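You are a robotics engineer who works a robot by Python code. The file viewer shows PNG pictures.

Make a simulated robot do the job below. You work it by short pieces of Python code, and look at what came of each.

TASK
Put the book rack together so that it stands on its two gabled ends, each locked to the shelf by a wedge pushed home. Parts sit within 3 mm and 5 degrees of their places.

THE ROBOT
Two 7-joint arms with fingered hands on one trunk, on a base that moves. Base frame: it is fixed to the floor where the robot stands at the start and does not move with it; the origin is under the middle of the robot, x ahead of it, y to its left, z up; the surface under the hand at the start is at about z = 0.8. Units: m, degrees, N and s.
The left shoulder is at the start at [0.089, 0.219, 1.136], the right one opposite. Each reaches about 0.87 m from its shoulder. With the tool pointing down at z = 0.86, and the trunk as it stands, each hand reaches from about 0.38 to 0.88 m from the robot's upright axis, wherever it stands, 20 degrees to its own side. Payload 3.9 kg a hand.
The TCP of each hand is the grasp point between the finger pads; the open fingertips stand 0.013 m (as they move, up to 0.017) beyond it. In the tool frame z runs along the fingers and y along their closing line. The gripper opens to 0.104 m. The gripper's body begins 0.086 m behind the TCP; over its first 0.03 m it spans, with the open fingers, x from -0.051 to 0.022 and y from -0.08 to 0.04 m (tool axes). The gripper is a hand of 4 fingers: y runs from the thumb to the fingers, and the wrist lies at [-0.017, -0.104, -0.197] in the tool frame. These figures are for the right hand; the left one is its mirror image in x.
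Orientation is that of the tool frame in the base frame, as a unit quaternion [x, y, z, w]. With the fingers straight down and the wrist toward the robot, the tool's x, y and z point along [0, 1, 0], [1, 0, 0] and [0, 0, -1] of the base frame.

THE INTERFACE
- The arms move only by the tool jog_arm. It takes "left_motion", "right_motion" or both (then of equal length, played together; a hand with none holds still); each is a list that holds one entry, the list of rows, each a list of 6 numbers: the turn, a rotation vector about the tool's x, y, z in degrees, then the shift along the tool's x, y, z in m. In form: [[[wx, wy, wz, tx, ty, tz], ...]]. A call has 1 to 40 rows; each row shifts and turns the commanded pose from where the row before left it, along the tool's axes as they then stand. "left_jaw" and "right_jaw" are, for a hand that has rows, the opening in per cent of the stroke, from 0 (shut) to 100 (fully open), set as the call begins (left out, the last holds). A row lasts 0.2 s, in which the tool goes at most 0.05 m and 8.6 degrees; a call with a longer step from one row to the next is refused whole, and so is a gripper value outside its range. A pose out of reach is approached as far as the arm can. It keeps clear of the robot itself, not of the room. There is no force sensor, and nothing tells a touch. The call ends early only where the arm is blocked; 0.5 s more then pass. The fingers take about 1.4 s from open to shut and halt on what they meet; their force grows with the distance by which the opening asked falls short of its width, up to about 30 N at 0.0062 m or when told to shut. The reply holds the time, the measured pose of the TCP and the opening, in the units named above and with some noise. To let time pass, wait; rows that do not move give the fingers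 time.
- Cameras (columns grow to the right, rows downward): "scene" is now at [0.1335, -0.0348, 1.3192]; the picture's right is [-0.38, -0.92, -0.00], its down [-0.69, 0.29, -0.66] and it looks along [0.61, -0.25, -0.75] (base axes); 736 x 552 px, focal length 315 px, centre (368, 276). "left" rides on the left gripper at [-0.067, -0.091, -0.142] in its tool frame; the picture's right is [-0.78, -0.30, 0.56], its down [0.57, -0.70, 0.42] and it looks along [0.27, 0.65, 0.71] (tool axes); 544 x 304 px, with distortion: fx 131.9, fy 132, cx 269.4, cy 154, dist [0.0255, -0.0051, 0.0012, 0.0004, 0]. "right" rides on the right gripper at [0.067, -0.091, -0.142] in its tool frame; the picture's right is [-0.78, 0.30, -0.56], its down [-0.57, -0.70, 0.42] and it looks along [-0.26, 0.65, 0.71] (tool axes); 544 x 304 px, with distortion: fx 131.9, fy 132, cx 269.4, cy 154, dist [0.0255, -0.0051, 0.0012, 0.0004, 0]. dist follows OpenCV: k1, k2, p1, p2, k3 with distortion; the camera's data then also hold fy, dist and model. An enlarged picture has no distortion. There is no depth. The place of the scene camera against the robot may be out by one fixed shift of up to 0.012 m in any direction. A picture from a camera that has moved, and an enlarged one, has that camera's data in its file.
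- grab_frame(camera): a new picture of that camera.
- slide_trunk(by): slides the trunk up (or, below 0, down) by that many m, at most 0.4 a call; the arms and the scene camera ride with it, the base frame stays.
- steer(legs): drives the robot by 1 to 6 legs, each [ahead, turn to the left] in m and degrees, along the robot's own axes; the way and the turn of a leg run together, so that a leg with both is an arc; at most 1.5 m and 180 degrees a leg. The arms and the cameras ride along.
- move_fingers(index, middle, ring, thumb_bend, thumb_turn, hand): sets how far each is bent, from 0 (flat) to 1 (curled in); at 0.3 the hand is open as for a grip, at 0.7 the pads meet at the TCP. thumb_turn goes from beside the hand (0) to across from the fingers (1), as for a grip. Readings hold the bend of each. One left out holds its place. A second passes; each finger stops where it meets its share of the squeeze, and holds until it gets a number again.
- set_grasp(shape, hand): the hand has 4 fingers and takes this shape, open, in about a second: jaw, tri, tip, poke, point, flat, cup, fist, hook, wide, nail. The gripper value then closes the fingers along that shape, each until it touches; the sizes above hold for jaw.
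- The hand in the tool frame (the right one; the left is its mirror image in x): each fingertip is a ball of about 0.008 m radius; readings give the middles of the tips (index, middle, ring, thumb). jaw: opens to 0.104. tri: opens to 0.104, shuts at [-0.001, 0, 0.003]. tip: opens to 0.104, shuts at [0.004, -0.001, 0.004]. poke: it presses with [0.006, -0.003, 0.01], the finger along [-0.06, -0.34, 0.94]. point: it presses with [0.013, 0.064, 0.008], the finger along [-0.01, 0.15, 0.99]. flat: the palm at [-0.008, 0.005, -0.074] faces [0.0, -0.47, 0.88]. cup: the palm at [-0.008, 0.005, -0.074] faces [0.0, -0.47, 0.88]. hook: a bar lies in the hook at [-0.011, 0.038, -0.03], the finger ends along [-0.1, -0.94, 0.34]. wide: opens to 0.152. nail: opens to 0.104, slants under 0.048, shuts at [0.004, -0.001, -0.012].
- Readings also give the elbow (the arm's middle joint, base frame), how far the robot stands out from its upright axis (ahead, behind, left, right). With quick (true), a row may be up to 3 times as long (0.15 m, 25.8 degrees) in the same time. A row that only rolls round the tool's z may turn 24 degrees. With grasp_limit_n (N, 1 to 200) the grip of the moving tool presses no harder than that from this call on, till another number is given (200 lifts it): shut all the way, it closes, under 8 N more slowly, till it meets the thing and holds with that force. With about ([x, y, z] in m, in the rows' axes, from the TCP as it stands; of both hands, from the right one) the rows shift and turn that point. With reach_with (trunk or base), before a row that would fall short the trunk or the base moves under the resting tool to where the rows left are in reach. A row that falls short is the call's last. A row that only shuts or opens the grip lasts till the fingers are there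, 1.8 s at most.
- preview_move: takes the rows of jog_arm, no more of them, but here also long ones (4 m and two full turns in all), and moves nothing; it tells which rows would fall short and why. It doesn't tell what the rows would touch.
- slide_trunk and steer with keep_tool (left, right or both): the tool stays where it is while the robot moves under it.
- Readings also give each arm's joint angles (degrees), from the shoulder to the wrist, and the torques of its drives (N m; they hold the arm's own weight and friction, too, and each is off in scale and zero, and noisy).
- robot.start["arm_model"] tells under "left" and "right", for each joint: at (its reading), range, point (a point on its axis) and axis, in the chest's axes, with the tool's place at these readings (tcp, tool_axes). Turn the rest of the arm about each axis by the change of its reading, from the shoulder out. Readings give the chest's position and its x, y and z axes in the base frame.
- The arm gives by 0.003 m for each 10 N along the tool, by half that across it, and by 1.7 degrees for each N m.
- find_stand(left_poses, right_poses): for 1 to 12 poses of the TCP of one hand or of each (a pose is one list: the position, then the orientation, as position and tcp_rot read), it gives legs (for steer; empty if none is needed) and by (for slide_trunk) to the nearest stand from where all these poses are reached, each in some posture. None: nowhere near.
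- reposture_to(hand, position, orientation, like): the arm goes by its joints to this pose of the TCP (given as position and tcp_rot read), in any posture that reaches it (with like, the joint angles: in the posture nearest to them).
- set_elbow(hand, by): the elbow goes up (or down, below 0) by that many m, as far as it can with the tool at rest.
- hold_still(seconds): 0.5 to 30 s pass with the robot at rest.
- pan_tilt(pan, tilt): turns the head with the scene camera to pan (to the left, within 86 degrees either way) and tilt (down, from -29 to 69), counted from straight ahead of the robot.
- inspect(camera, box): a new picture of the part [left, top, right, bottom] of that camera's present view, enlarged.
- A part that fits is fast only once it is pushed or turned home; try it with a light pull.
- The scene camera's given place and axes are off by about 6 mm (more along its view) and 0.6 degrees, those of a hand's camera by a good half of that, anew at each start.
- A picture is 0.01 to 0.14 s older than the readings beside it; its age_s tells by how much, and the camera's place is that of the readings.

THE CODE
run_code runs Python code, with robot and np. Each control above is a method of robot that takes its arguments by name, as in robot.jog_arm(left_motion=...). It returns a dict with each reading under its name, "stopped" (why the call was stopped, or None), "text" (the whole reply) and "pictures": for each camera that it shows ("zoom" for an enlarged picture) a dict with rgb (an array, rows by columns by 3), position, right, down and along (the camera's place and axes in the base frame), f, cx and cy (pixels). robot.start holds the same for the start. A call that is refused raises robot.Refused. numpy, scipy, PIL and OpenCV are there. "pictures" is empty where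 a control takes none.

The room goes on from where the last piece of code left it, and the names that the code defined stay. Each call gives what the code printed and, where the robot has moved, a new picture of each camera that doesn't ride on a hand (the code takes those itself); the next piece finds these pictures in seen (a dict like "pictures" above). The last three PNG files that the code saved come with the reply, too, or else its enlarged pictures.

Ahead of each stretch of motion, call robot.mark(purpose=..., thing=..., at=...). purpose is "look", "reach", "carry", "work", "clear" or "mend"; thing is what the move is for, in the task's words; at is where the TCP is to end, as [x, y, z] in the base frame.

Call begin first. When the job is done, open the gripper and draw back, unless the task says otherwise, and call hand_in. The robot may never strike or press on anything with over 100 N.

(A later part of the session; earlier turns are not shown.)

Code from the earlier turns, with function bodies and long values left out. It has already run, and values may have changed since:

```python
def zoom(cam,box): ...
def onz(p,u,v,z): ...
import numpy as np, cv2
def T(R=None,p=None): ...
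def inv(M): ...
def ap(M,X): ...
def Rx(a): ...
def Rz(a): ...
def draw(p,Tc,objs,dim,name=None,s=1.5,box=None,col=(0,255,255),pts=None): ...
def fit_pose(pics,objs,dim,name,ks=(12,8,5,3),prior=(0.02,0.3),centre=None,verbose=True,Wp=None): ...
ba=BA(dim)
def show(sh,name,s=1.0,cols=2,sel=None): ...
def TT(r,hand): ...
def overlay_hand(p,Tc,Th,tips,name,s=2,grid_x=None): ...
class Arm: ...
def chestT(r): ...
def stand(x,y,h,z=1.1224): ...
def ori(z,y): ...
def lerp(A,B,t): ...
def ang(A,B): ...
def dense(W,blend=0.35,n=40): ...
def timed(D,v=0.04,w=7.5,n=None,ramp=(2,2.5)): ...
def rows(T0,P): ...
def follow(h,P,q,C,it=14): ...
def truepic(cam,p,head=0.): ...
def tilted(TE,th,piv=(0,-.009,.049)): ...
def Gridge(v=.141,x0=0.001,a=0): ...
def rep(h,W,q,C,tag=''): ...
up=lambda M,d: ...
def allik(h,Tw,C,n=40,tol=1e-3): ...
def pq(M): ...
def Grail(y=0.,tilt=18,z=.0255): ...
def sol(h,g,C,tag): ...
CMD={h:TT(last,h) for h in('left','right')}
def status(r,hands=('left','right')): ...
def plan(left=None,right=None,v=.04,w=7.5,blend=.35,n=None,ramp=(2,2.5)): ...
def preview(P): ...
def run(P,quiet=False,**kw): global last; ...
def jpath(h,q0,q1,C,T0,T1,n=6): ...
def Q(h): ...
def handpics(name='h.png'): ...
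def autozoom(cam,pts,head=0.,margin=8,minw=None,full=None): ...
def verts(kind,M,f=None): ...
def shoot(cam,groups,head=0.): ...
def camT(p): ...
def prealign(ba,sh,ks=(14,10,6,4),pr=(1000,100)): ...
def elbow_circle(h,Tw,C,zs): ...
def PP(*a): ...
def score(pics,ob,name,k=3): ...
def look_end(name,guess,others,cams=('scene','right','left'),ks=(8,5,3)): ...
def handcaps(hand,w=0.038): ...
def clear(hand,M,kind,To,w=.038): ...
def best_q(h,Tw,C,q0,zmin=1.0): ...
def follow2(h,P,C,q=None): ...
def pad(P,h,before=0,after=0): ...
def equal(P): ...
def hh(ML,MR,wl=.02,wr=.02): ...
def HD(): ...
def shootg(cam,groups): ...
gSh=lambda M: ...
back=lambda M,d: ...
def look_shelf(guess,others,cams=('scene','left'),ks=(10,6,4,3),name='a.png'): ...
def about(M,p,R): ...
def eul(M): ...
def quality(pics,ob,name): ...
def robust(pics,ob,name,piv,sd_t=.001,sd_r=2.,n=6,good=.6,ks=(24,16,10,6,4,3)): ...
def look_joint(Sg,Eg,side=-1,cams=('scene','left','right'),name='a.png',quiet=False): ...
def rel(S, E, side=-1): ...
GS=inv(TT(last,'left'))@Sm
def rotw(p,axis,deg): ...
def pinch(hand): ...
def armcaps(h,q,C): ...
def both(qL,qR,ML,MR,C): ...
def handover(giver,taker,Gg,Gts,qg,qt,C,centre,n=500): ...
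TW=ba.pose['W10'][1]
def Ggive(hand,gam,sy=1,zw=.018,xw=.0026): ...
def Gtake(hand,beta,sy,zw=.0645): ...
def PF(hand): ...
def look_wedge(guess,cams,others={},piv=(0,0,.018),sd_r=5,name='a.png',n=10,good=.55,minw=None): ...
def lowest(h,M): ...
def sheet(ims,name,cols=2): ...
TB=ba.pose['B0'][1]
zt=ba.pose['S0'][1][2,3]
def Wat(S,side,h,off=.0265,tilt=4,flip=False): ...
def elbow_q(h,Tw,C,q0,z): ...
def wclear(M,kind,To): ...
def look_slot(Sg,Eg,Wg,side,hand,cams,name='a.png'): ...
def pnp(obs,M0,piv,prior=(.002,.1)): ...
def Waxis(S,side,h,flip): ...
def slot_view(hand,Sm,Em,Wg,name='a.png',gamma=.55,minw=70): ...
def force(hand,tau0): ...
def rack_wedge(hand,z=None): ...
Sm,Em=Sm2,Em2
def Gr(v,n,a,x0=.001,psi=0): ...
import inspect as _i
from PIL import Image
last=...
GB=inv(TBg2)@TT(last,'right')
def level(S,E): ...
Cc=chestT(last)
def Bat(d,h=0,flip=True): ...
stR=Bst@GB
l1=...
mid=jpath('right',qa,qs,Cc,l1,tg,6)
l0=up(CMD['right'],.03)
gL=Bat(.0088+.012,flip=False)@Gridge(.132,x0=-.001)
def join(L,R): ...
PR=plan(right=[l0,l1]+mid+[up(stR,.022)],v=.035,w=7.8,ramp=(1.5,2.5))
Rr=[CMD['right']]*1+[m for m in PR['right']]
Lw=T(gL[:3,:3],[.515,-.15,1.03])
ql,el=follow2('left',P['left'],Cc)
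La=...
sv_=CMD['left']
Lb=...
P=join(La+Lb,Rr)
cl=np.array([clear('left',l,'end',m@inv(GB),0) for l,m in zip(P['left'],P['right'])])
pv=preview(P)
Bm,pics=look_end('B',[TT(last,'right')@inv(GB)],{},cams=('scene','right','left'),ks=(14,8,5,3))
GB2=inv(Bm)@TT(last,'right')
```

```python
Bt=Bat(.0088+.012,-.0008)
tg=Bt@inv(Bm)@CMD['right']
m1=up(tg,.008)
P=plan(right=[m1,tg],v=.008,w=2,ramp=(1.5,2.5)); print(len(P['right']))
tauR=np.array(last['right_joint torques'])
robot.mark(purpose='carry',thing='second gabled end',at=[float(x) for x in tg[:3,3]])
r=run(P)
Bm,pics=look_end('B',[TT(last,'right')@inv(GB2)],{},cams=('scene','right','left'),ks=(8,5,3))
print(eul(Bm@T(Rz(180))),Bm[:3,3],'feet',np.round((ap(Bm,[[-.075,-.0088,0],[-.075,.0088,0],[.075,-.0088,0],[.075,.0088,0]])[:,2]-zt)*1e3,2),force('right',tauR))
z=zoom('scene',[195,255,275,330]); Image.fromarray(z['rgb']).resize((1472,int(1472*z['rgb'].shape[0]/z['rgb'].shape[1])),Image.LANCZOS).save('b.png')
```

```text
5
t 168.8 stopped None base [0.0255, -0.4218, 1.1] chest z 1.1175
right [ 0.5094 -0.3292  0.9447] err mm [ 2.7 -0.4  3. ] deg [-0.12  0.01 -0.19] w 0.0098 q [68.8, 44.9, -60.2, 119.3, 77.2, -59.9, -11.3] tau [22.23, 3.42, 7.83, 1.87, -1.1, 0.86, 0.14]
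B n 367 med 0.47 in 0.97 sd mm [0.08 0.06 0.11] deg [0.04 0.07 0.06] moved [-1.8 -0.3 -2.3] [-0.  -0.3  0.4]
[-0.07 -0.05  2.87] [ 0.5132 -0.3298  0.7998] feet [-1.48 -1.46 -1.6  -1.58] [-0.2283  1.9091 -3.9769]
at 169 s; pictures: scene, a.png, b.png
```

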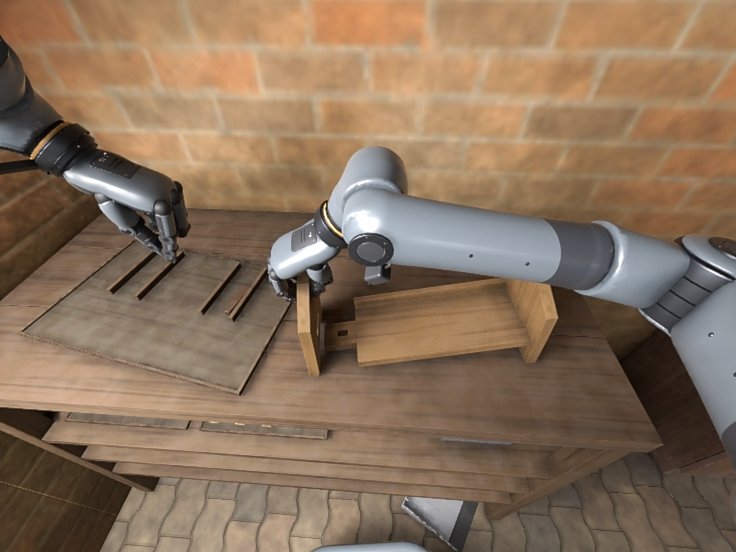

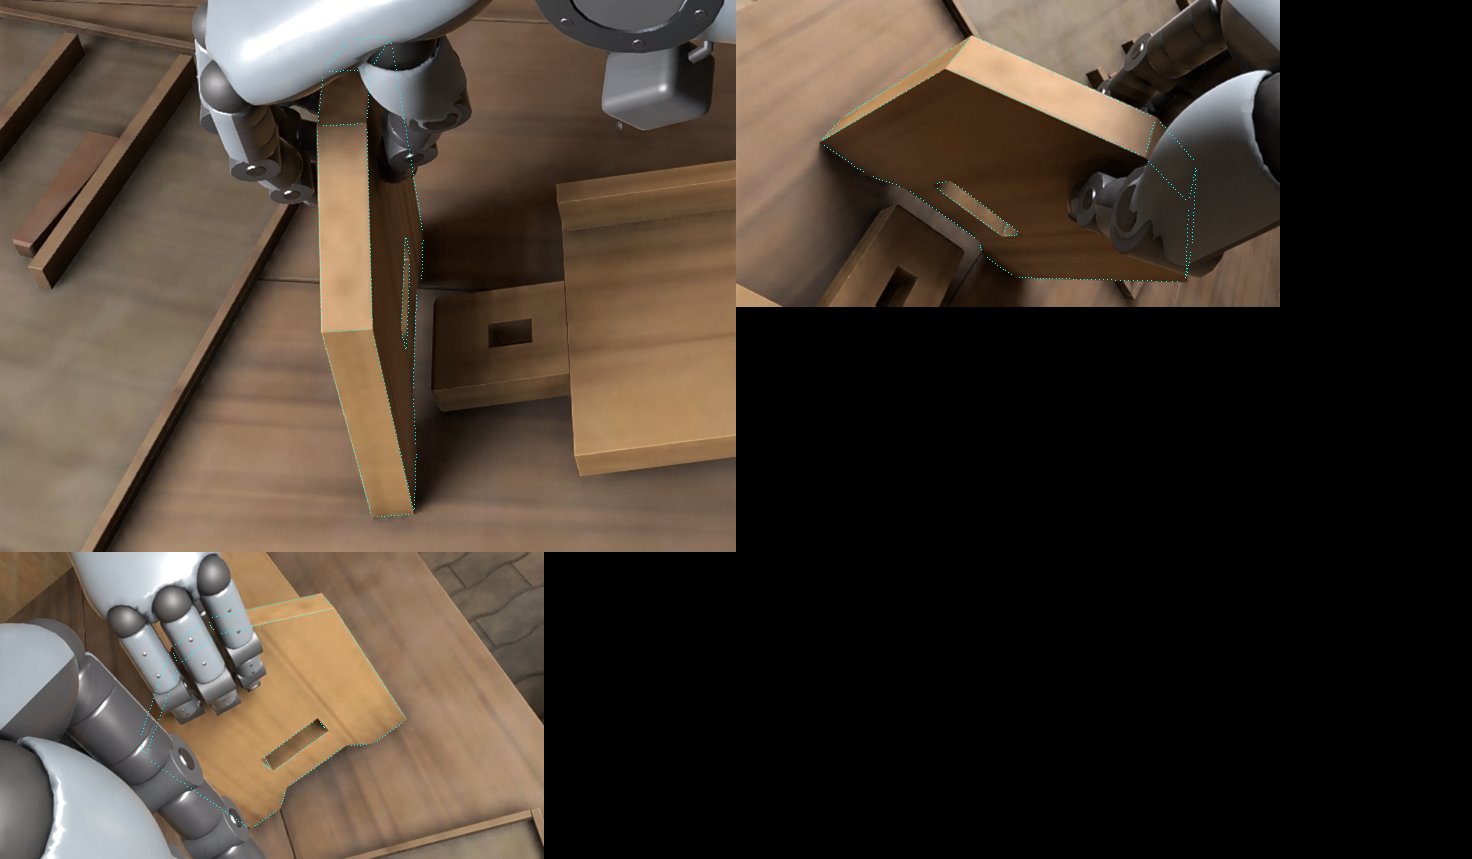

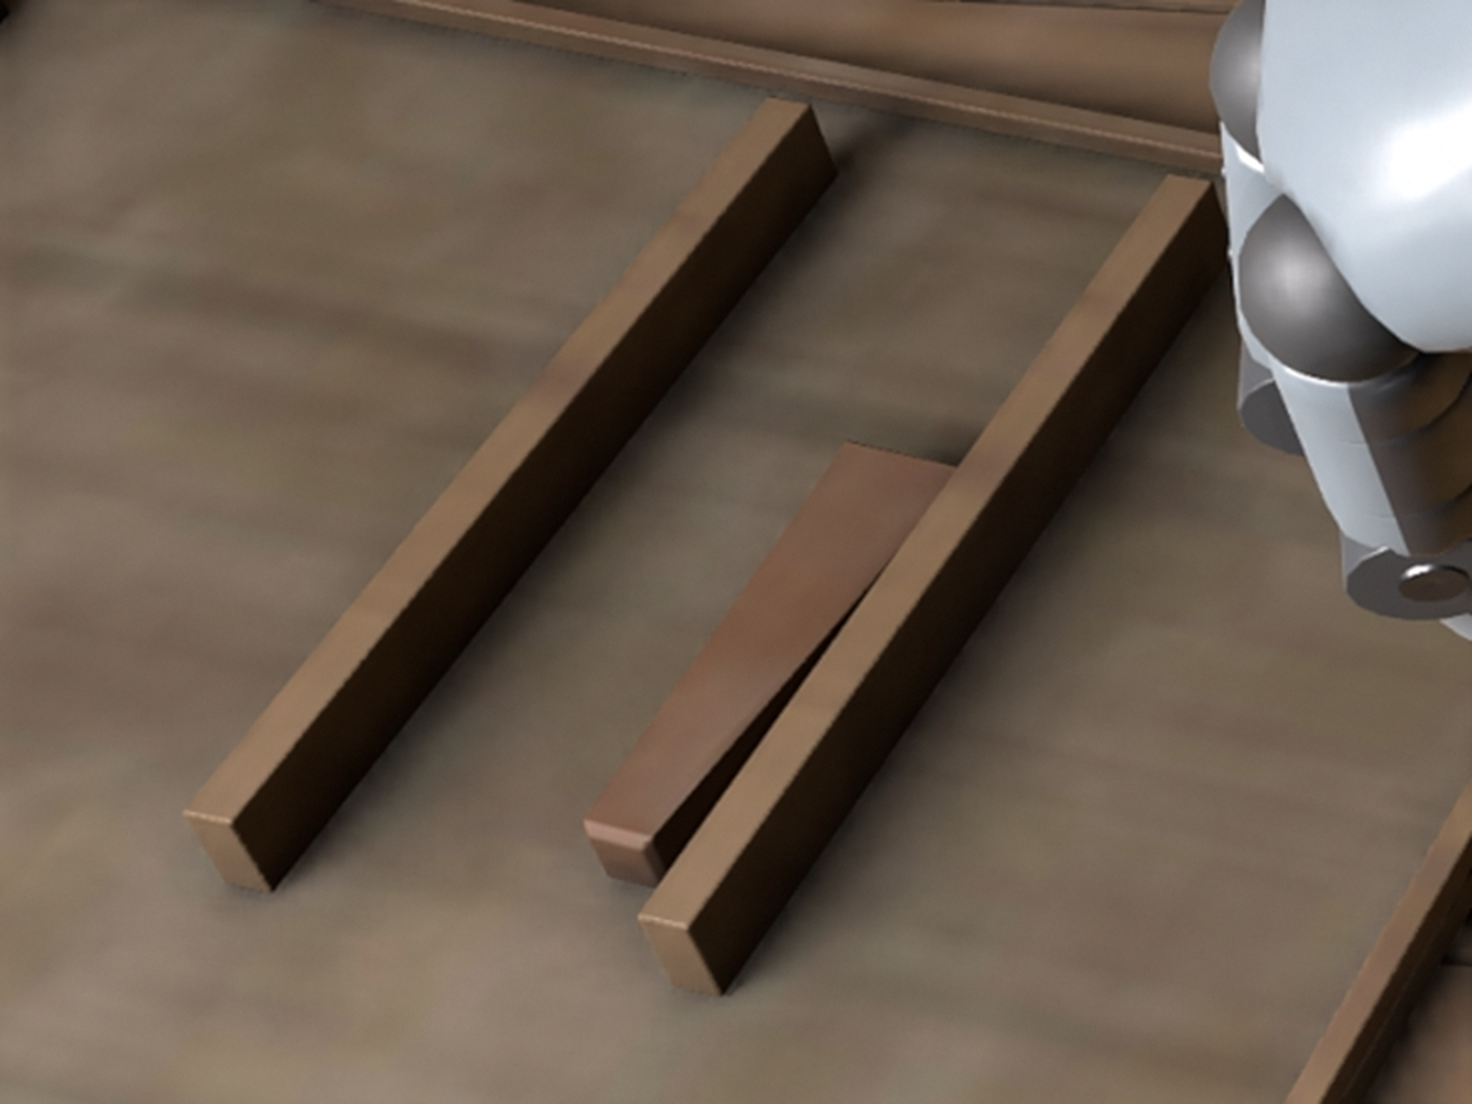

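```python
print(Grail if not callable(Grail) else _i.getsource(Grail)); print('GS',GS)
Bs=T(Rz(2.87),[Bm[0,3],Bm[1,3],zt])      # rack-aligned frame of the standing end
def Grl(y,a=20): return T(ori([0,0,-1],[1,0,0])@Rx(a),[.0602,y,.0293])
Sfin=Bs@T(None,[0,-.1589,.0455])
for v,a in((.143,0),(.138,0),(.132,0),(.138,8),(.138,-8)):
    gL=Bs@Gridge(v,x0=-.001,a=a)
    print(v,a,'clear',round(clear('left',gL,'end',Bs,.0175)*1e3,1),round(clear('left',gL,'end',Bs,.036)*1e3,1),[(y,round(hh(gL,Sfin@Grl(y),.0175,.012)*1e3)) for y in(-.04,-.02,0,.02,.04,.06)])
for y in(-.04,-.02,0,.02): print(y,clear('right',Sm@Grl(y),'end',Em,.036),clear('right',Sm@Grl(y),'shelf',Sm,.036))
Cc=chestT(last)
for y in(0,):
    for z in (1.05,1.1,1.15): print(elbow_q('right',Sm@Grl(y),Cc,np.array([50,60,-50,110,50,-60,70.]),z))
```

```text
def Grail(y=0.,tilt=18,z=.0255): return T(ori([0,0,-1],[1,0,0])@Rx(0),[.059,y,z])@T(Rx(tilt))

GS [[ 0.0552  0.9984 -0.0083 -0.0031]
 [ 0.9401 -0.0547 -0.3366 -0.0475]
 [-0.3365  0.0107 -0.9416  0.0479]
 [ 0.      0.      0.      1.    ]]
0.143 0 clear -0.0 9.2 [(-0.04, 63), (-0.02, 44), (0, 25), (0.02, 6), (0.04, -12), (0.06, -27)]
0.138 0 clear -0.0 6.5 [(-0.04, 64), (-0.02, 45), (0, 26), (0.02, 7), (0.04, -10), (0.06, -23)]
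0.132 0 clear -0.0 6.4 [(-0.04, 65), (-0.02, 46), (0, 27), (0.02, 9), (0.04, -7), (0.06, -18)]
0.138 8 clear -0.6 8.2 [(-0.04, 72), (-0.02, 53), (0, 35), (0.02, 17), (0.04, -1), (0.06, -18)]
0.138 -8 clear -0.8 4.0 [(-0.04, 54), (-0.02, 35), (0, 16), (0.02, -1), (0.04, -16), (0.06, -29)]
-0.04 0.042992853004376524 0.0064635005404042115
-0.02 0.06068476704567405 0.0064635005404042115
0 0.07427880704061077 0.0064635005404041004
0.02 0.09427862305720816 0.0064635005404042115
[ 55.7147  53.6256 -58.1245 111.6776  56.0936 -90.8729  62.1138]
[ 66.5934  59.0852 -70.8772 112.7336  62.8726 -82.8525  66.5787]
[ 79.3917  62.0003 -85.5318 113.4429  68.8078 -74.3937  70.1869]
at 169 s; pictures: none, as the robot has not moved
```

```python
robot.mark(purpose='clear',thing='second gabled end',at=[float(x) for x in CMD['right'][:3,3]])
r=run({'right':[CMD['right']]},right_jaw=36)
robot.mark(purpose='reach',thing='second gabled end',at=[float(x) for x in (Bs@Gridge(.138,x0=-.001))[:3,3]])
last=robot.set_grasp(shape='jaw',hand='left'); status(last)
Bm,pics=look_end('B',[Bm],{},cams=('scene','right','left'),ks=(8,5,3))
print(eul(Bm@T(Rz(180))),Bm[:3,3],'feet',np.round((ap(Bm,[[-.075,-.0088,0],[-.075,.0088,0],[.075,-.0088,0],[.075,.0088,0]])[:,2]-zt)*1e3,2))
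```

```text
t 170.4 stopped None base [0.0255, -0.4218, 1.1] chest z 1.1175
right [ 0.5092 -0.3293  0.9429] err mm [ 2.5 -0.5  1.2] deg [-0.12  0.01 -0.19] w 0.0345 q [68.8, 44.9, -60.3, 119.3, 77.1, -59.8, -11.2] tau [22.72, 4.03, 7.91, 1.93, -1.14, 0.68, 0.19]
t 171.3 stopped None base [0.0255, -0.4218, 1.1] chest z 1.1175
left [ 0.5145 -0.1503  1.0286] err mm [-0.5 -0.3 -1.4] deg [-0.    0.23  0.02] w 0.094 q [92.2, 95.8, -79.4, 108.0, 141.0, -73.5, -60.4] tau [11.39, 2.07, 8.41, -3.25, -0.17, 0.33, 0.21]
right [ 0.5093 -0.3294  0.9429] err mm [ 2.6 -0.6  1.2] deg [-0.12  0.01 -0.19] w 0.0345 q [68.8, 44.9, -60.3, 119.3, 77.1, -59.8, -11.2] tau [22.42, 4.12, 7.73, 2.1, -1.14, 0.65, 0.19]
B n 372 med 0.54 in 0.96 sd mm [0.12 0.08 0.16] deg [0.05 0.12 0.07] moved [ 0.5 -0.4  1.3] [-0.1  0.1  0.3]
[-0.01 -0.19  3.12] [ 0.5129 -0.3294  0.801 ] feet [-0.01 -0.   -0.51 -0.51]
at 172 s; pictures: scene, a.png
```

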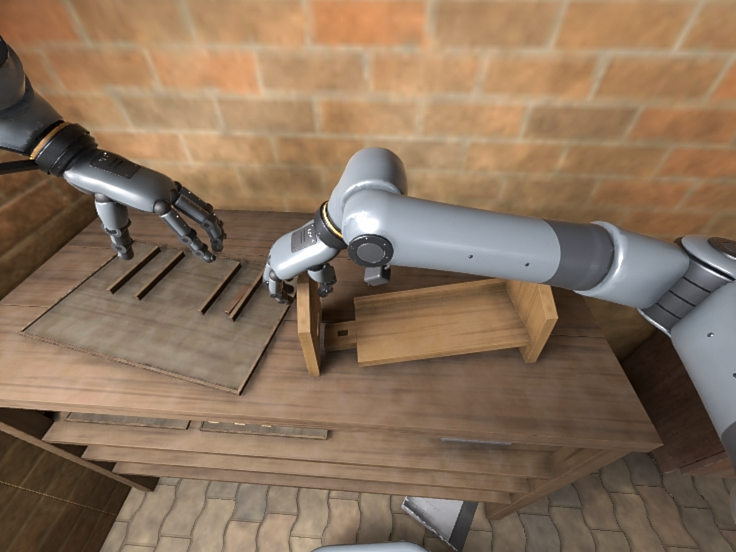

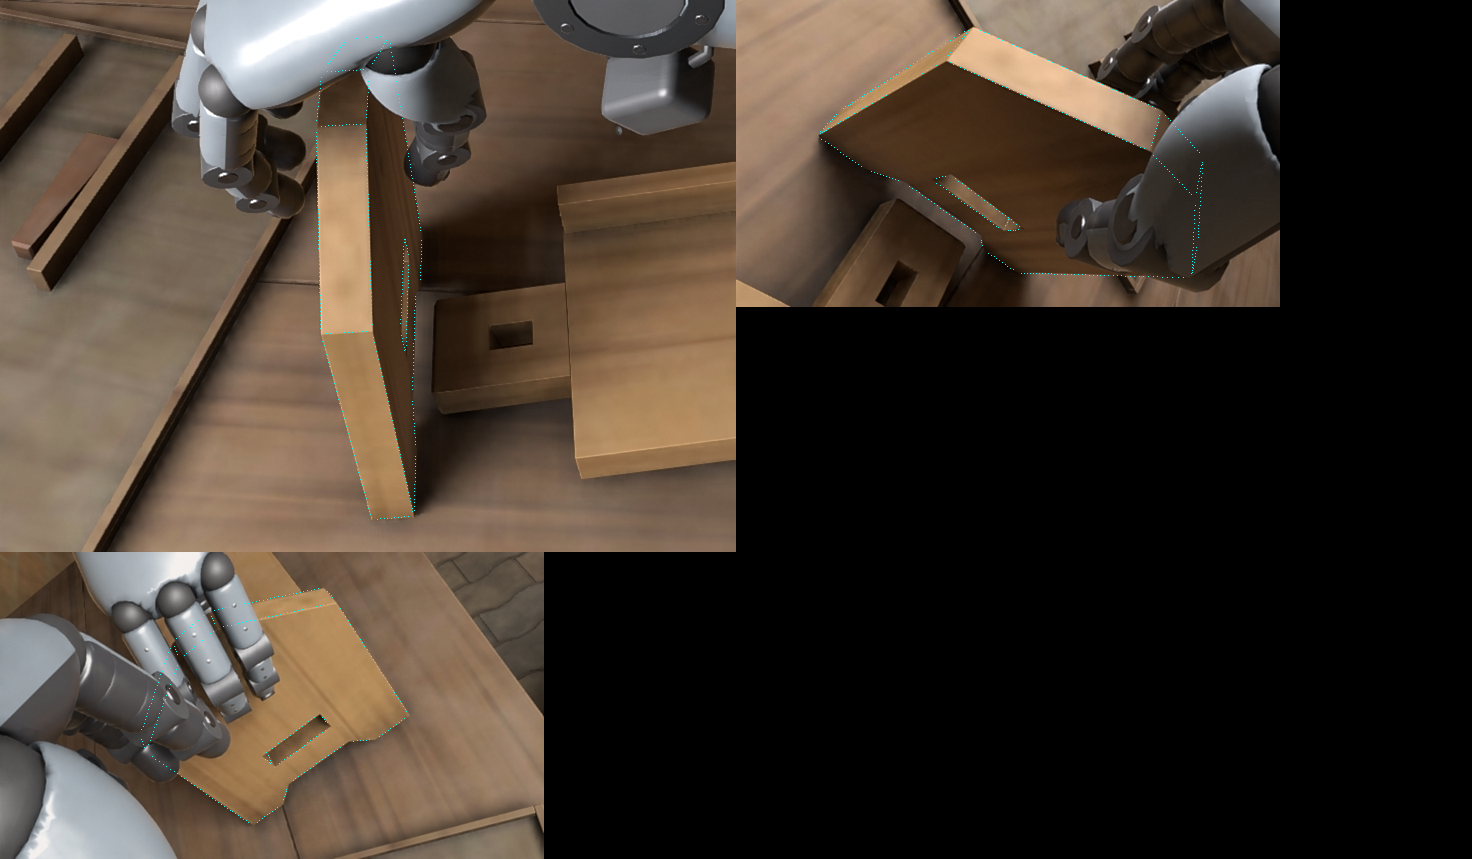

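```python
print('TW',TW)
zW2=zoom('scene',[195,255,275,330]); print(zW2['rgb'].shape)
Image.fromarray(zW2['rgb']).resize((zW2['rgb'].shape[1]*2,zW2['rgb'].shape[0]*2),Image.LANCZOS).save('b.png')
handpics()
```

```text
TW [[-0.0004  0.9976 -0.0695  0.5079]
 [ 0.0005  0.0695  0.9976 -0.13  ]
 [ 1.      0.0003 -0.0005  0.8122]
 [ 0.      0.      0.      1.    ]]
(552, 736, 3)
at 172 s; pictures: b.png, h.png
```

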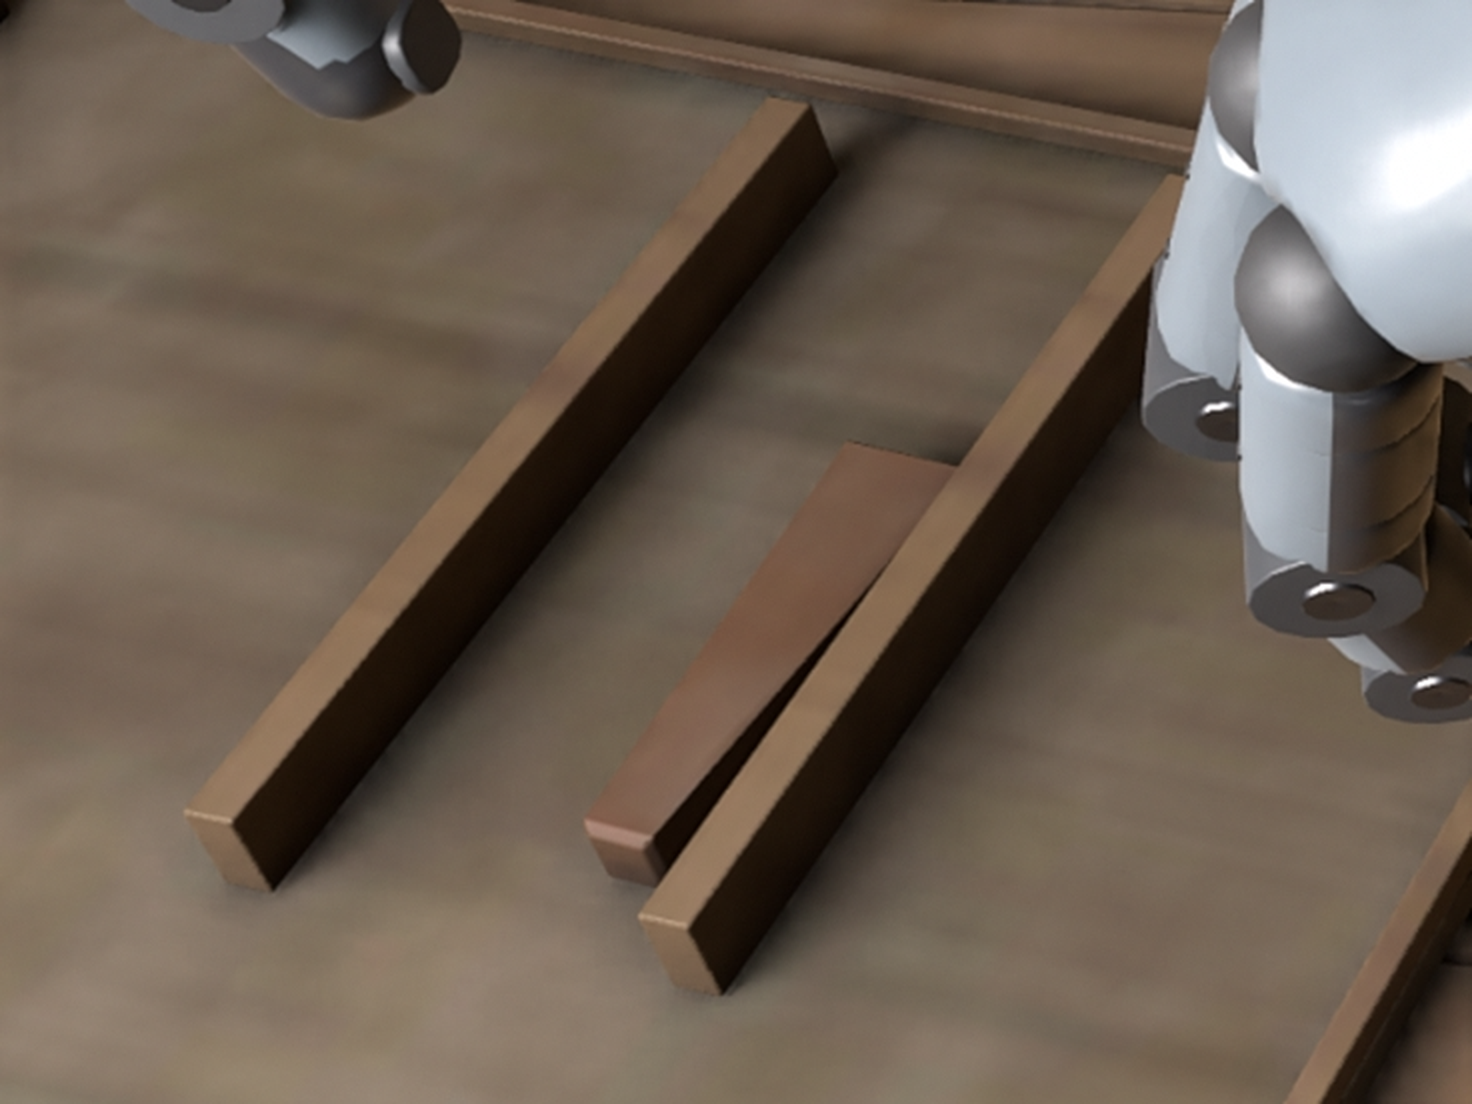

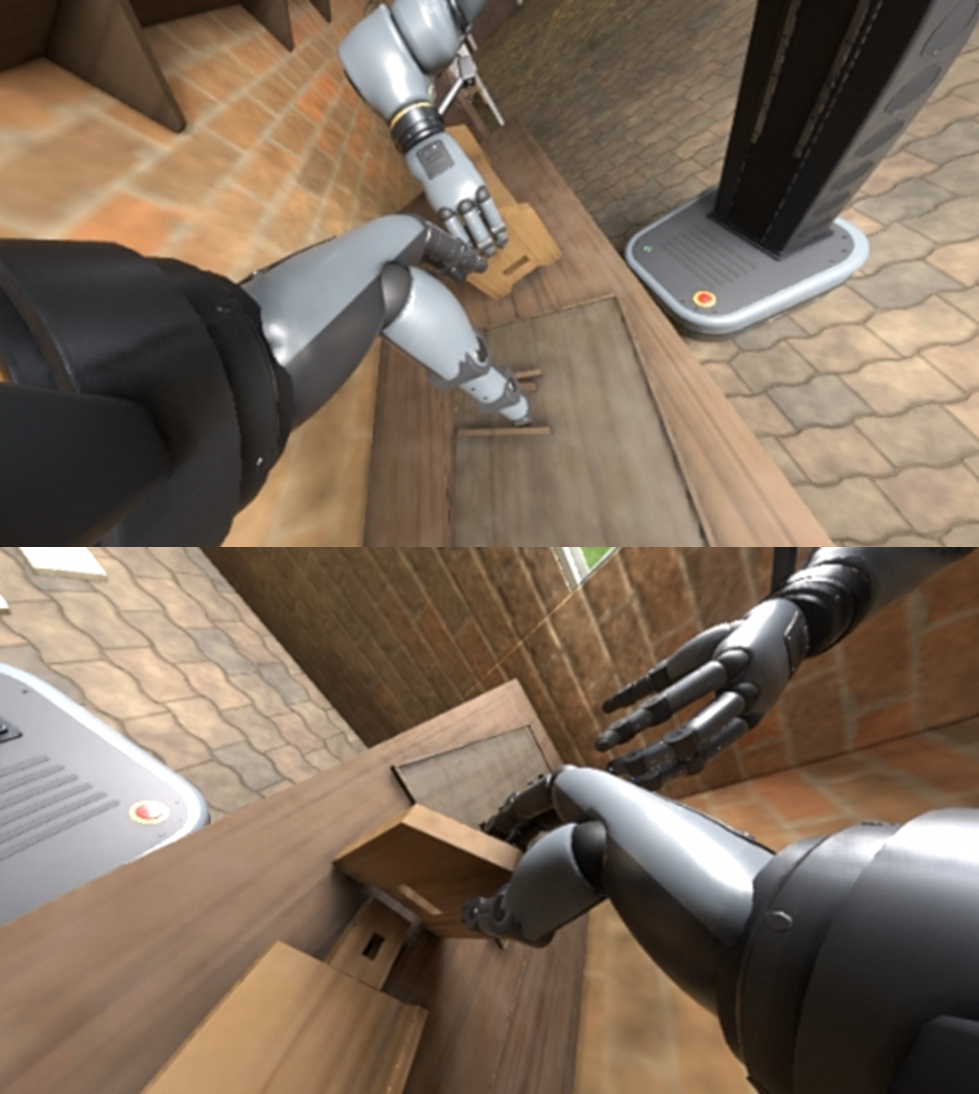

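```python
tp=truepic('scene',zW2,HD())
zr=TB[2,3]-.0088
def inB(X): return np.round(ap(inv(TB),X)*1e3,1)
for nm,(u,v),zz in [('tipL',(586,822),.818),('tipR',(650,835),.818),('headL',(846,443),.818),('headR-ish',(955,466),.818),('sideR',(850,615),.818),('run2 nearL',(640,915),zr),('run2 nearR',(689,924),zr),('run2 farL',(1170,176),zr),('run1 nearL',(186,813),zr),('run1 nearR',(234,821),zr),('run1 farR',(810,104),zr)]:
    X=onz(tp,u/2-.25,v/2-.25,zz); print(nm,X,inB(X))
a=onz(tp,618/2,829/2,.818); b=onz(tp,905/2,455/2,.818); d=(b-a)/np.linalg.norm(b-a)
W2=T(np.stack([[0,0,1.],np.cross(d,[0,0,1.]),d],1),a-d*.002-[0,0,.0058])
print(np.linalg.det(W2[:3,:3]))
pics=PP(('scene',[zW2])); ob={'W':('wedge',W2)}
W2=fit_pose(pics,ob,ba.dim,'W',ks=(14,8,5,3),prior=(.002,.05)); ob={'W':('wedge',W2)}
print(W2,inB(W2[:3,3]),inB(ap(W2,[0,0,.0755])))
sheet([draw(p,Tc,ob,ba.dim,None,2) for p,Tc in pics],'a.png')
Sm2,Em2,shots=look_joint(Sm,Em,side=-1,cams=('scene','right'),name='b.png'); print(inv(Sm)@Sm2)
```

```text
tipL [ 0.5761 -0.1407  0.818 ] [-60.  -13.1 100.1]
tipR [ 0.5736 -0.1501  0.818 ] [-59.8 -13.1 109.9]
headL [ 0.6471 -0.1583  0.818 ] [ 13.1 -13.1  97.3]
headR-ish [ 0.642  -0.1756  0.818 ] [ 13.  -13.1 115.3]
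sideR [ 0.6131 -0.1675  0.818 ] [-17.  -13.1 115.5]
run2 nearL [ 0.5565 -0.155   0.8223] [-74.9  -8.8 119.3]
run2 nearR [ 0.5548 -0.162   0.8223] [-74.6  -8.8 126.4]
run2 farL [ 0.6992 -0.1966  0.8223] [ 73.7  -8.8 119.6]
run1 nearL [ 0.5756 -0.088   0.8223] [-75.2  -8.8  49.6]
run1 nearR [ 0.574  -0.0951  0.8223] [-74.7  -8.8  56.8]
run1 farR [ 0.7172 -0.1362  0.8223] [74.3 -8.8 56.6]
0.9999999999999998
W n 67 med 0.15 in 0.84 sd mm [1.37 1.06 0.94] deg [0.31 0.35 0.59] moved [ 0.1  0.3 -0.2] [ 0.1 -0.7 -0.3]
[[ 0.0138 -0.3012  0.9535  0.5724]
 [ 0.0011 -0.9536 -0.3012 -0.1452]
 [ 0.9999  0.0052 -0.0128  0.8128]
 [ 0.      0.      0.      1.    ]] [-62.3 -18.4 105.5] [ 13.2 -19.3 107.3]
S n 480 med 0.3 in 0.97 sd mm [0.11 0.06 0.15] deg [0.08 0.07 0.05] moved [-0.  0.  0.] [0. 0. 0.]
quality 0.89
E n 225 med 0.31 in 0.96 sd mm [1.02 0.97 1.74] deg [0.1  0.13 0.1 ] moved [ 2.9 -2.8  5. ] [0.3 0.3 0. ]
quality 0.66
[[ 1.     -0.0013  0.0047 -0.0007]
 [ 0.0013  1.     -0.0014 -0.    ]
 [-0.0047  0.0014  1.      0.0009]
 [ 0.      0.      0.      1.    ]]
at 172 s; pictures: a.png, b.png
```

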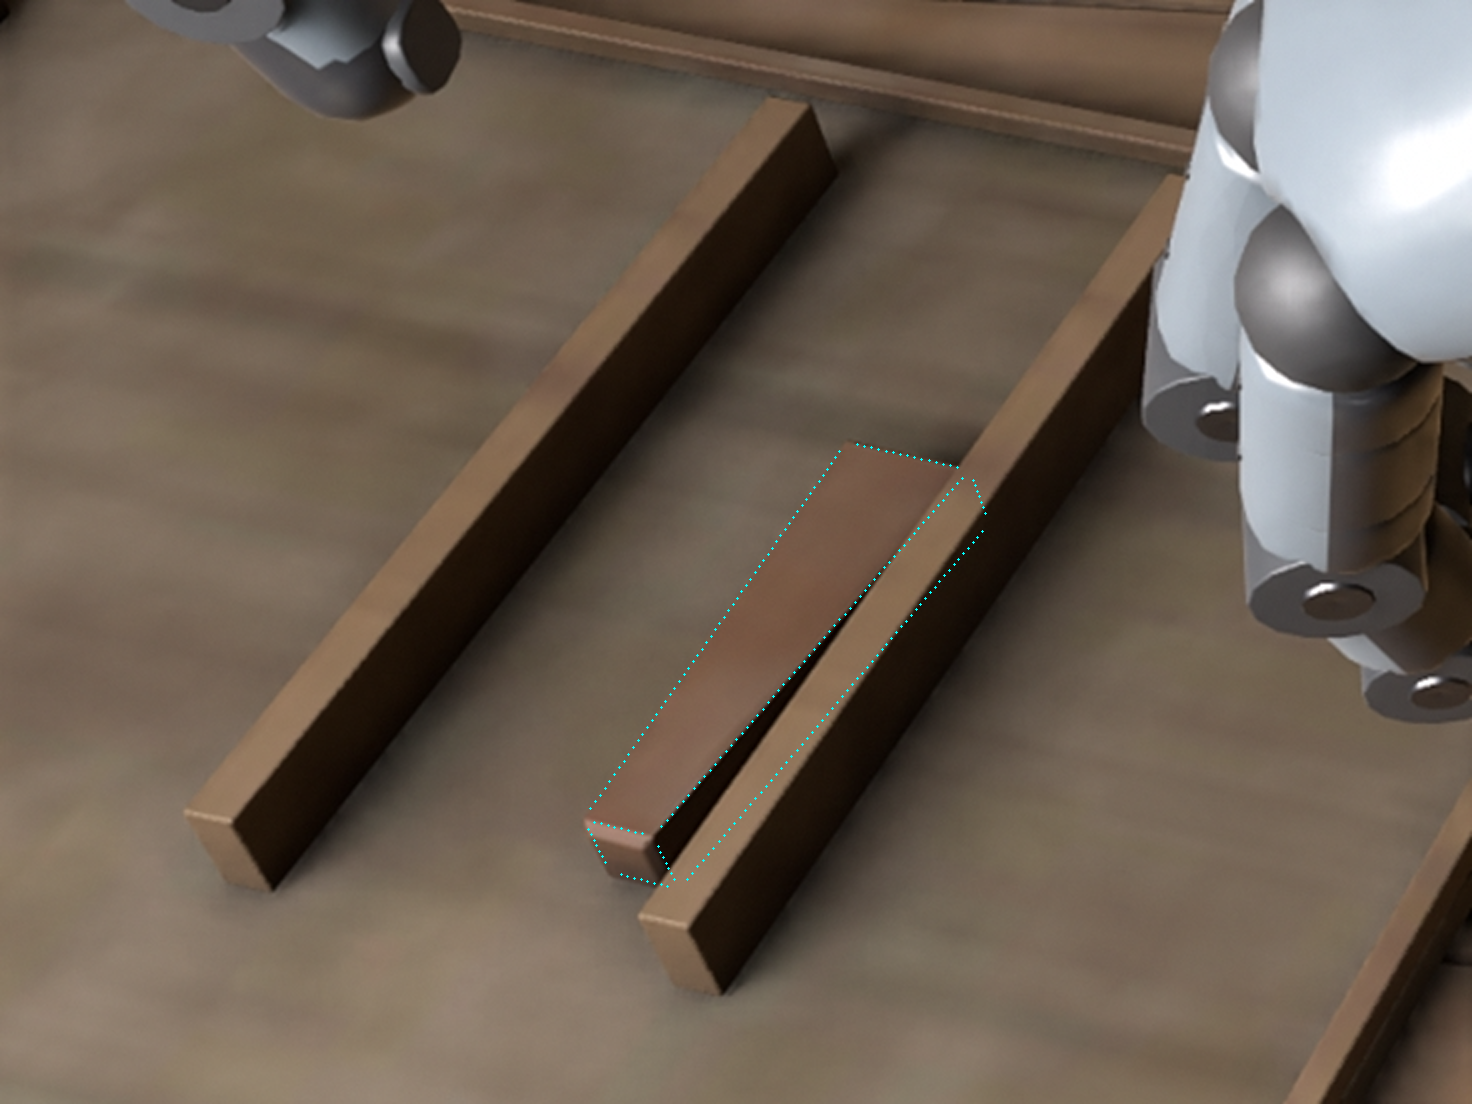

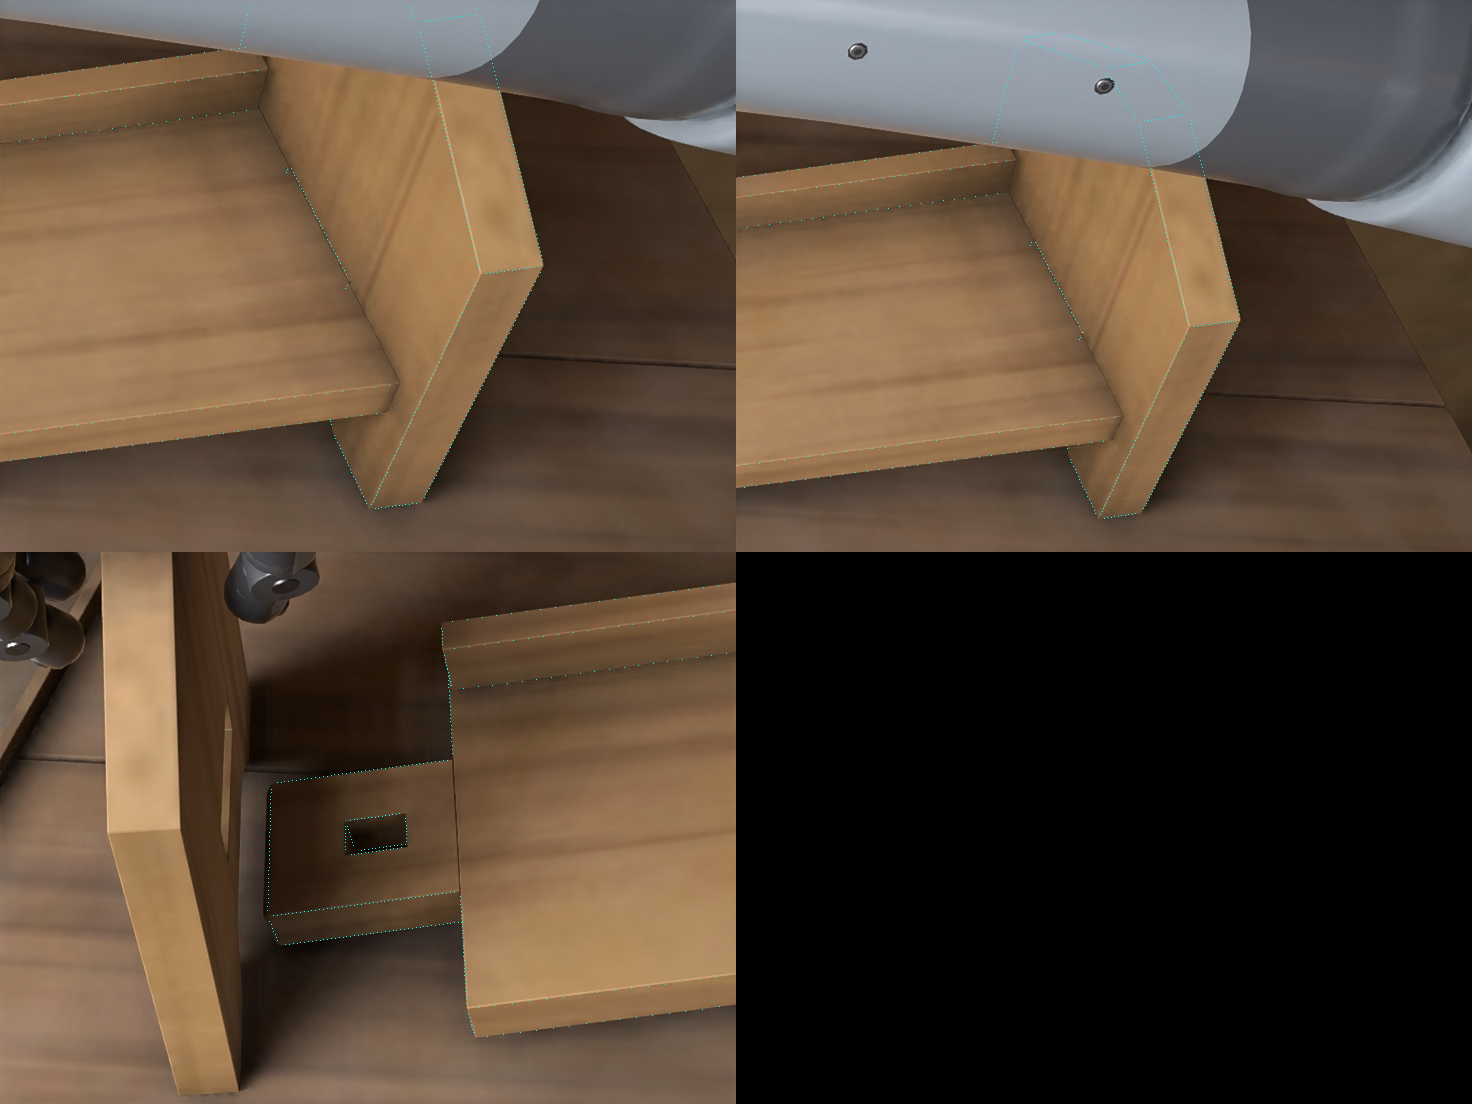

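```python
Cc=chestT(last)
Bs=T(Rz(3.05),[.5130,-.3295,zt])
CMD['right']=TT(last,'right'); 
gL=Bs@Gridge(.138,x0=-.001)
gS=Sm@Grl(.002)
r1=up(CMD['right'],.058)
r2=lerp(r1,back(gS,.05),.5); r2[:3,3]=[.545,-.45,1.0]
r3=back(gS,.05); r4=back(gS,.022)
Rr=plan(right=[r1,r2,r3,r4],v=.035,w=7.8)['right']
n=len(Rr)
Lr=[CMD['left']]*3+plan(left=[up(gL,.075),up(gL,.05)],n=n-3)['left']
P=join(Lr,Rr)
qq,el=follow2('right',P['right'],Cc)
for m,l,q,e in zip(P['right'],P['left'],qq,el):
    print(np.round(m[:3,3],3),np.round(l[:3,3],3),[round(c*1e3) for c in (clear('right',m,'end',Bs,.0345),clear('right',m,'end',Em,.0345),clear('right',m,'shelf',Sm,.0345),clear('left',l,'end',Bs,.04),hh(l,m,.06,.035))],np.round(q),np.round(e[:3],2))
pv=preview(P)
```

```text
[ 0.509 -0.329  0.952] [ 0.515 -0.15   1.03 ] [8, 174, 67, 110, 77] [ 70.  45. -59. 119.  78. -60. -11.] [ 0.38 -0.77  1.09]
[ 0.509 -0.329  0.977] [ 0.515 -0.15   1.03 ] [8, 171, 83, 110, 72] [ 72.  45. -57. 119.  82. -62. -11.] [ 0.38 -0.76  1.1 ]
[ 0.513 -0.34   1.001] [ 0.515 -0.15   1.03 ] [11, 193, 89, 110, 72] [ 74.  47. -55. 119.  83. -65.  -7.] [ 0.38 -0.77  1.11]
[ 0.518 -0.359  1.001] [ 0.515 -0.154  1.03 ] [10, 193, 74, 106, 86] [ 74.  50. -56. 121.  81. -66.   1.] [ 0.37 -0.78  1.12]
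[ 0.524 -0.379  1.001] [ 0.515 -0.167  1.028] [10, 194, 70, 93, 94] [ 74.  52. -56. 122.  79. -68.   8.] [ 0.37 -0.79  1.12]
[ 0.53  -0.398  1.   ] [ 0.514 -0.184  1.027] [23, 188, 74, 76, 96] [ 74.  55. -56. 123.  78. -70.  15.] [ 0.36 -0.8   1.13]
[ 0.535 -0.417  1.   ] [ 0.514 -0.201  1.025] [34, 172, 64, 67, 97] [ 74.  57. -57. 123.  77. -72.  21.] [ 0.36 -0.81  1.13]
[ 0.542 -0.435  0.996] [ 0.514 -0.219  1.024] [45, 167, 68, 57, 99] [ 75.  58. -58. 123.  76. -74.  27.] [ 0.35 -0.81  1.14]
[ 0.548 -0.452  0.989] [ 0.514 -0.236  1.022] [63, 159, 79, 44, 102] [ 75.  60. -59. 123.  75. -76.  33.] [ 0.35 -0.82  1.14]
[ 0.556 -0.468  0.979] [ 0.513 -0.253  1.021] [79, 148, 97, 33, 106] [ 75.  60. -61. 122.  73. -77.  39.] [ 0.35 -0.82  1.14]
[ 0.564 -0.484  0.965] [ 0.513 -0.27   1.019] [97, 134, 91, 31, 107] [ 75.  61. -63. 120.  72. -79.  44.] [ 0.34 -0.82  1.14]
[ 0.572 -0.498  0.949] [ 0.513 -0.287  1.018] [98, 118, 73, 30, 82] [ 75.  61. -65. 118.  71. -80.  50.] [ 0.35 -0.82  1.14]
[ 0.581 -0.513  0.934] [ 0.512 -0.304  1.016] [84, 104, 54, 28, 59] [ 74.  60. -68. 116.  70. -82.  55.] [ 0.35 -0.82  1.14]
[ 0.589 -0.528  0.918] [ 0.512 -0.321  1.015] [87, 95, 36, 27, 41] [ 74.  60. -70. 113.  70. -83.  60.] [ 0.35 -0.82  1.13]
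[ 0.597 -0.542  0.902] [ 0.512 -0.33   1.003] [93, 86, 25, 15, 42] [ 74.  59. -72. 110.  70. -84.  65.] [ 0.35 -0.81  1.13]
[ 0.591 -0.546  0.883] [ 0.512 -0.33   0.993] [96, 85, 16, 11, 42] [ 72.  59. -72. 111.  67. -83.  66.] [ 0.35 -0.82  1.12]
[ 0.589 -0.547  0.876] [ 0.512 -0.33   0.989] [97, 81, 9, 11, 43] [ 71.  59. -72. 112.  66. -83.  66.] [ 0.35 -0.82  1.12]
{'left': 17, 'right': 17} every row is in reach
left fingertips at the last pose, as now bent (base frame): [[0.502, -0.385, 0.985], [0.526, -0.39, 0.985], [0.55, -0.388, 0.988], [0.508, -0.27, 0.988]]
right fingertips at the last pose, as now bent (base frame): [[0.611, -0.538, 0.862], [0.612, -0.558, 0.865], [0.615, -0.578, 0.871], [0.561, -0.547, 0.882]]
at 172 s; pictures: scene
```

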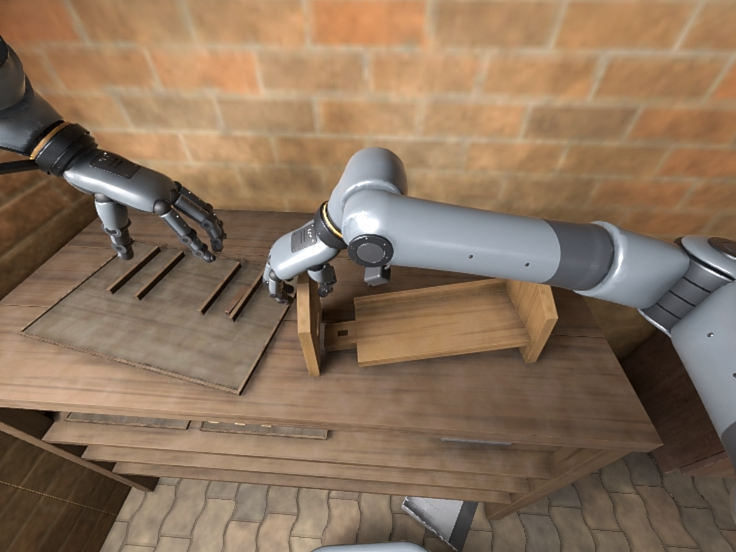

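```python
r1=up(CMD['right'],.066); r2[2,3]=1.005
Rr=plan(right=[r1,r2,r3,back(gS,.016)],v=.035,w=7.8)['right']; n=len(Rr)
Lr=[CMD['left']]*3+plan(left=[up(gL,.078),up(gL,.025)],n=n-3)['left']
P=join(Lr,Rr)
print(min(clear('right',m,'end',Bs,.0345) for m in P['right']),min(clear('left',m,'end',Bs,.04) for m in P['left']),min(hh(l,m,.06,.035) for l,m in zip(P['left'],P['right'])))
robot.mark(purpose='reach',thing='shelf and second gabled end',at=[float(x) for x in gS[:3,3]])
r=run(P,left_jaw=44,right_jaw=36)
Sm2,Bm,shots=look_joint(Sm,Bs,side=1,name='a.png'); print(inv(Sm)@Sm2); print(inv(Bs)@Bm); handpics()
```

```text
0.008132771331607107 0.011212145487073853 0.0406746465246068
t 175.7 stopped None base [0.0255, -0.4218, 1.1] chest z 1.1226
left [ 0.5117 -0.3289  0.9636] err mm [-0.3  0.7 -0.7] deg [0.22 0.24 0.04] w 0.0452 q [91.8, 76.8, -82.8, 120.0, 124.6, -50.5, -36.1] tau [13.41, 3.22, 8.12, -2.43, -0.63, 0.66, 0.28]
right [ 0.5856 -0.549   0.8704] err mm [-1.1 -1.2 -0.4] deg [ 0.    0.29 -0.05] w 0.0345 q [65.1, 57.6, -67.6, 111.8, 62.5, -85.4, 65.4] tau [22.96, 5.8, 7.53, 1.23, -1.66, 0.15, 0.12]
S n 606 med 0.34 in 0.94 sd mm [0.07 0.06 0.11] deg [0.04 0.07 0.03] moved [-0.  0.  0.] [-0.  0. -0.]
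quality 0.68
E n 619 med 0.56 in 0.83 sd mm [0.08 0.04 0.1 ] deg [0.03 0.06 0.03] moved [ 0.  0. -0.] [ 0. -0. -0.]
quality 0.65
[[ 1.     -0.0007  0.0039 -0.0005]
 [ 0.0007  1.     -0.0002  0.0002]
 [-0.0039  0.0002  1.      0.0006]
 [ 0.      0.      0.      1.    ]]
[[ 1.      0.0003  0.0006  0.0009]
 [-0.0003  1.      0.0014  0.0003]
 [-0.0006 -0.0014  1.     -0.0032]
 [ 0.      0.      0.      1.    ]]
at 176 s; pictures: scene, a.png, h.png
```

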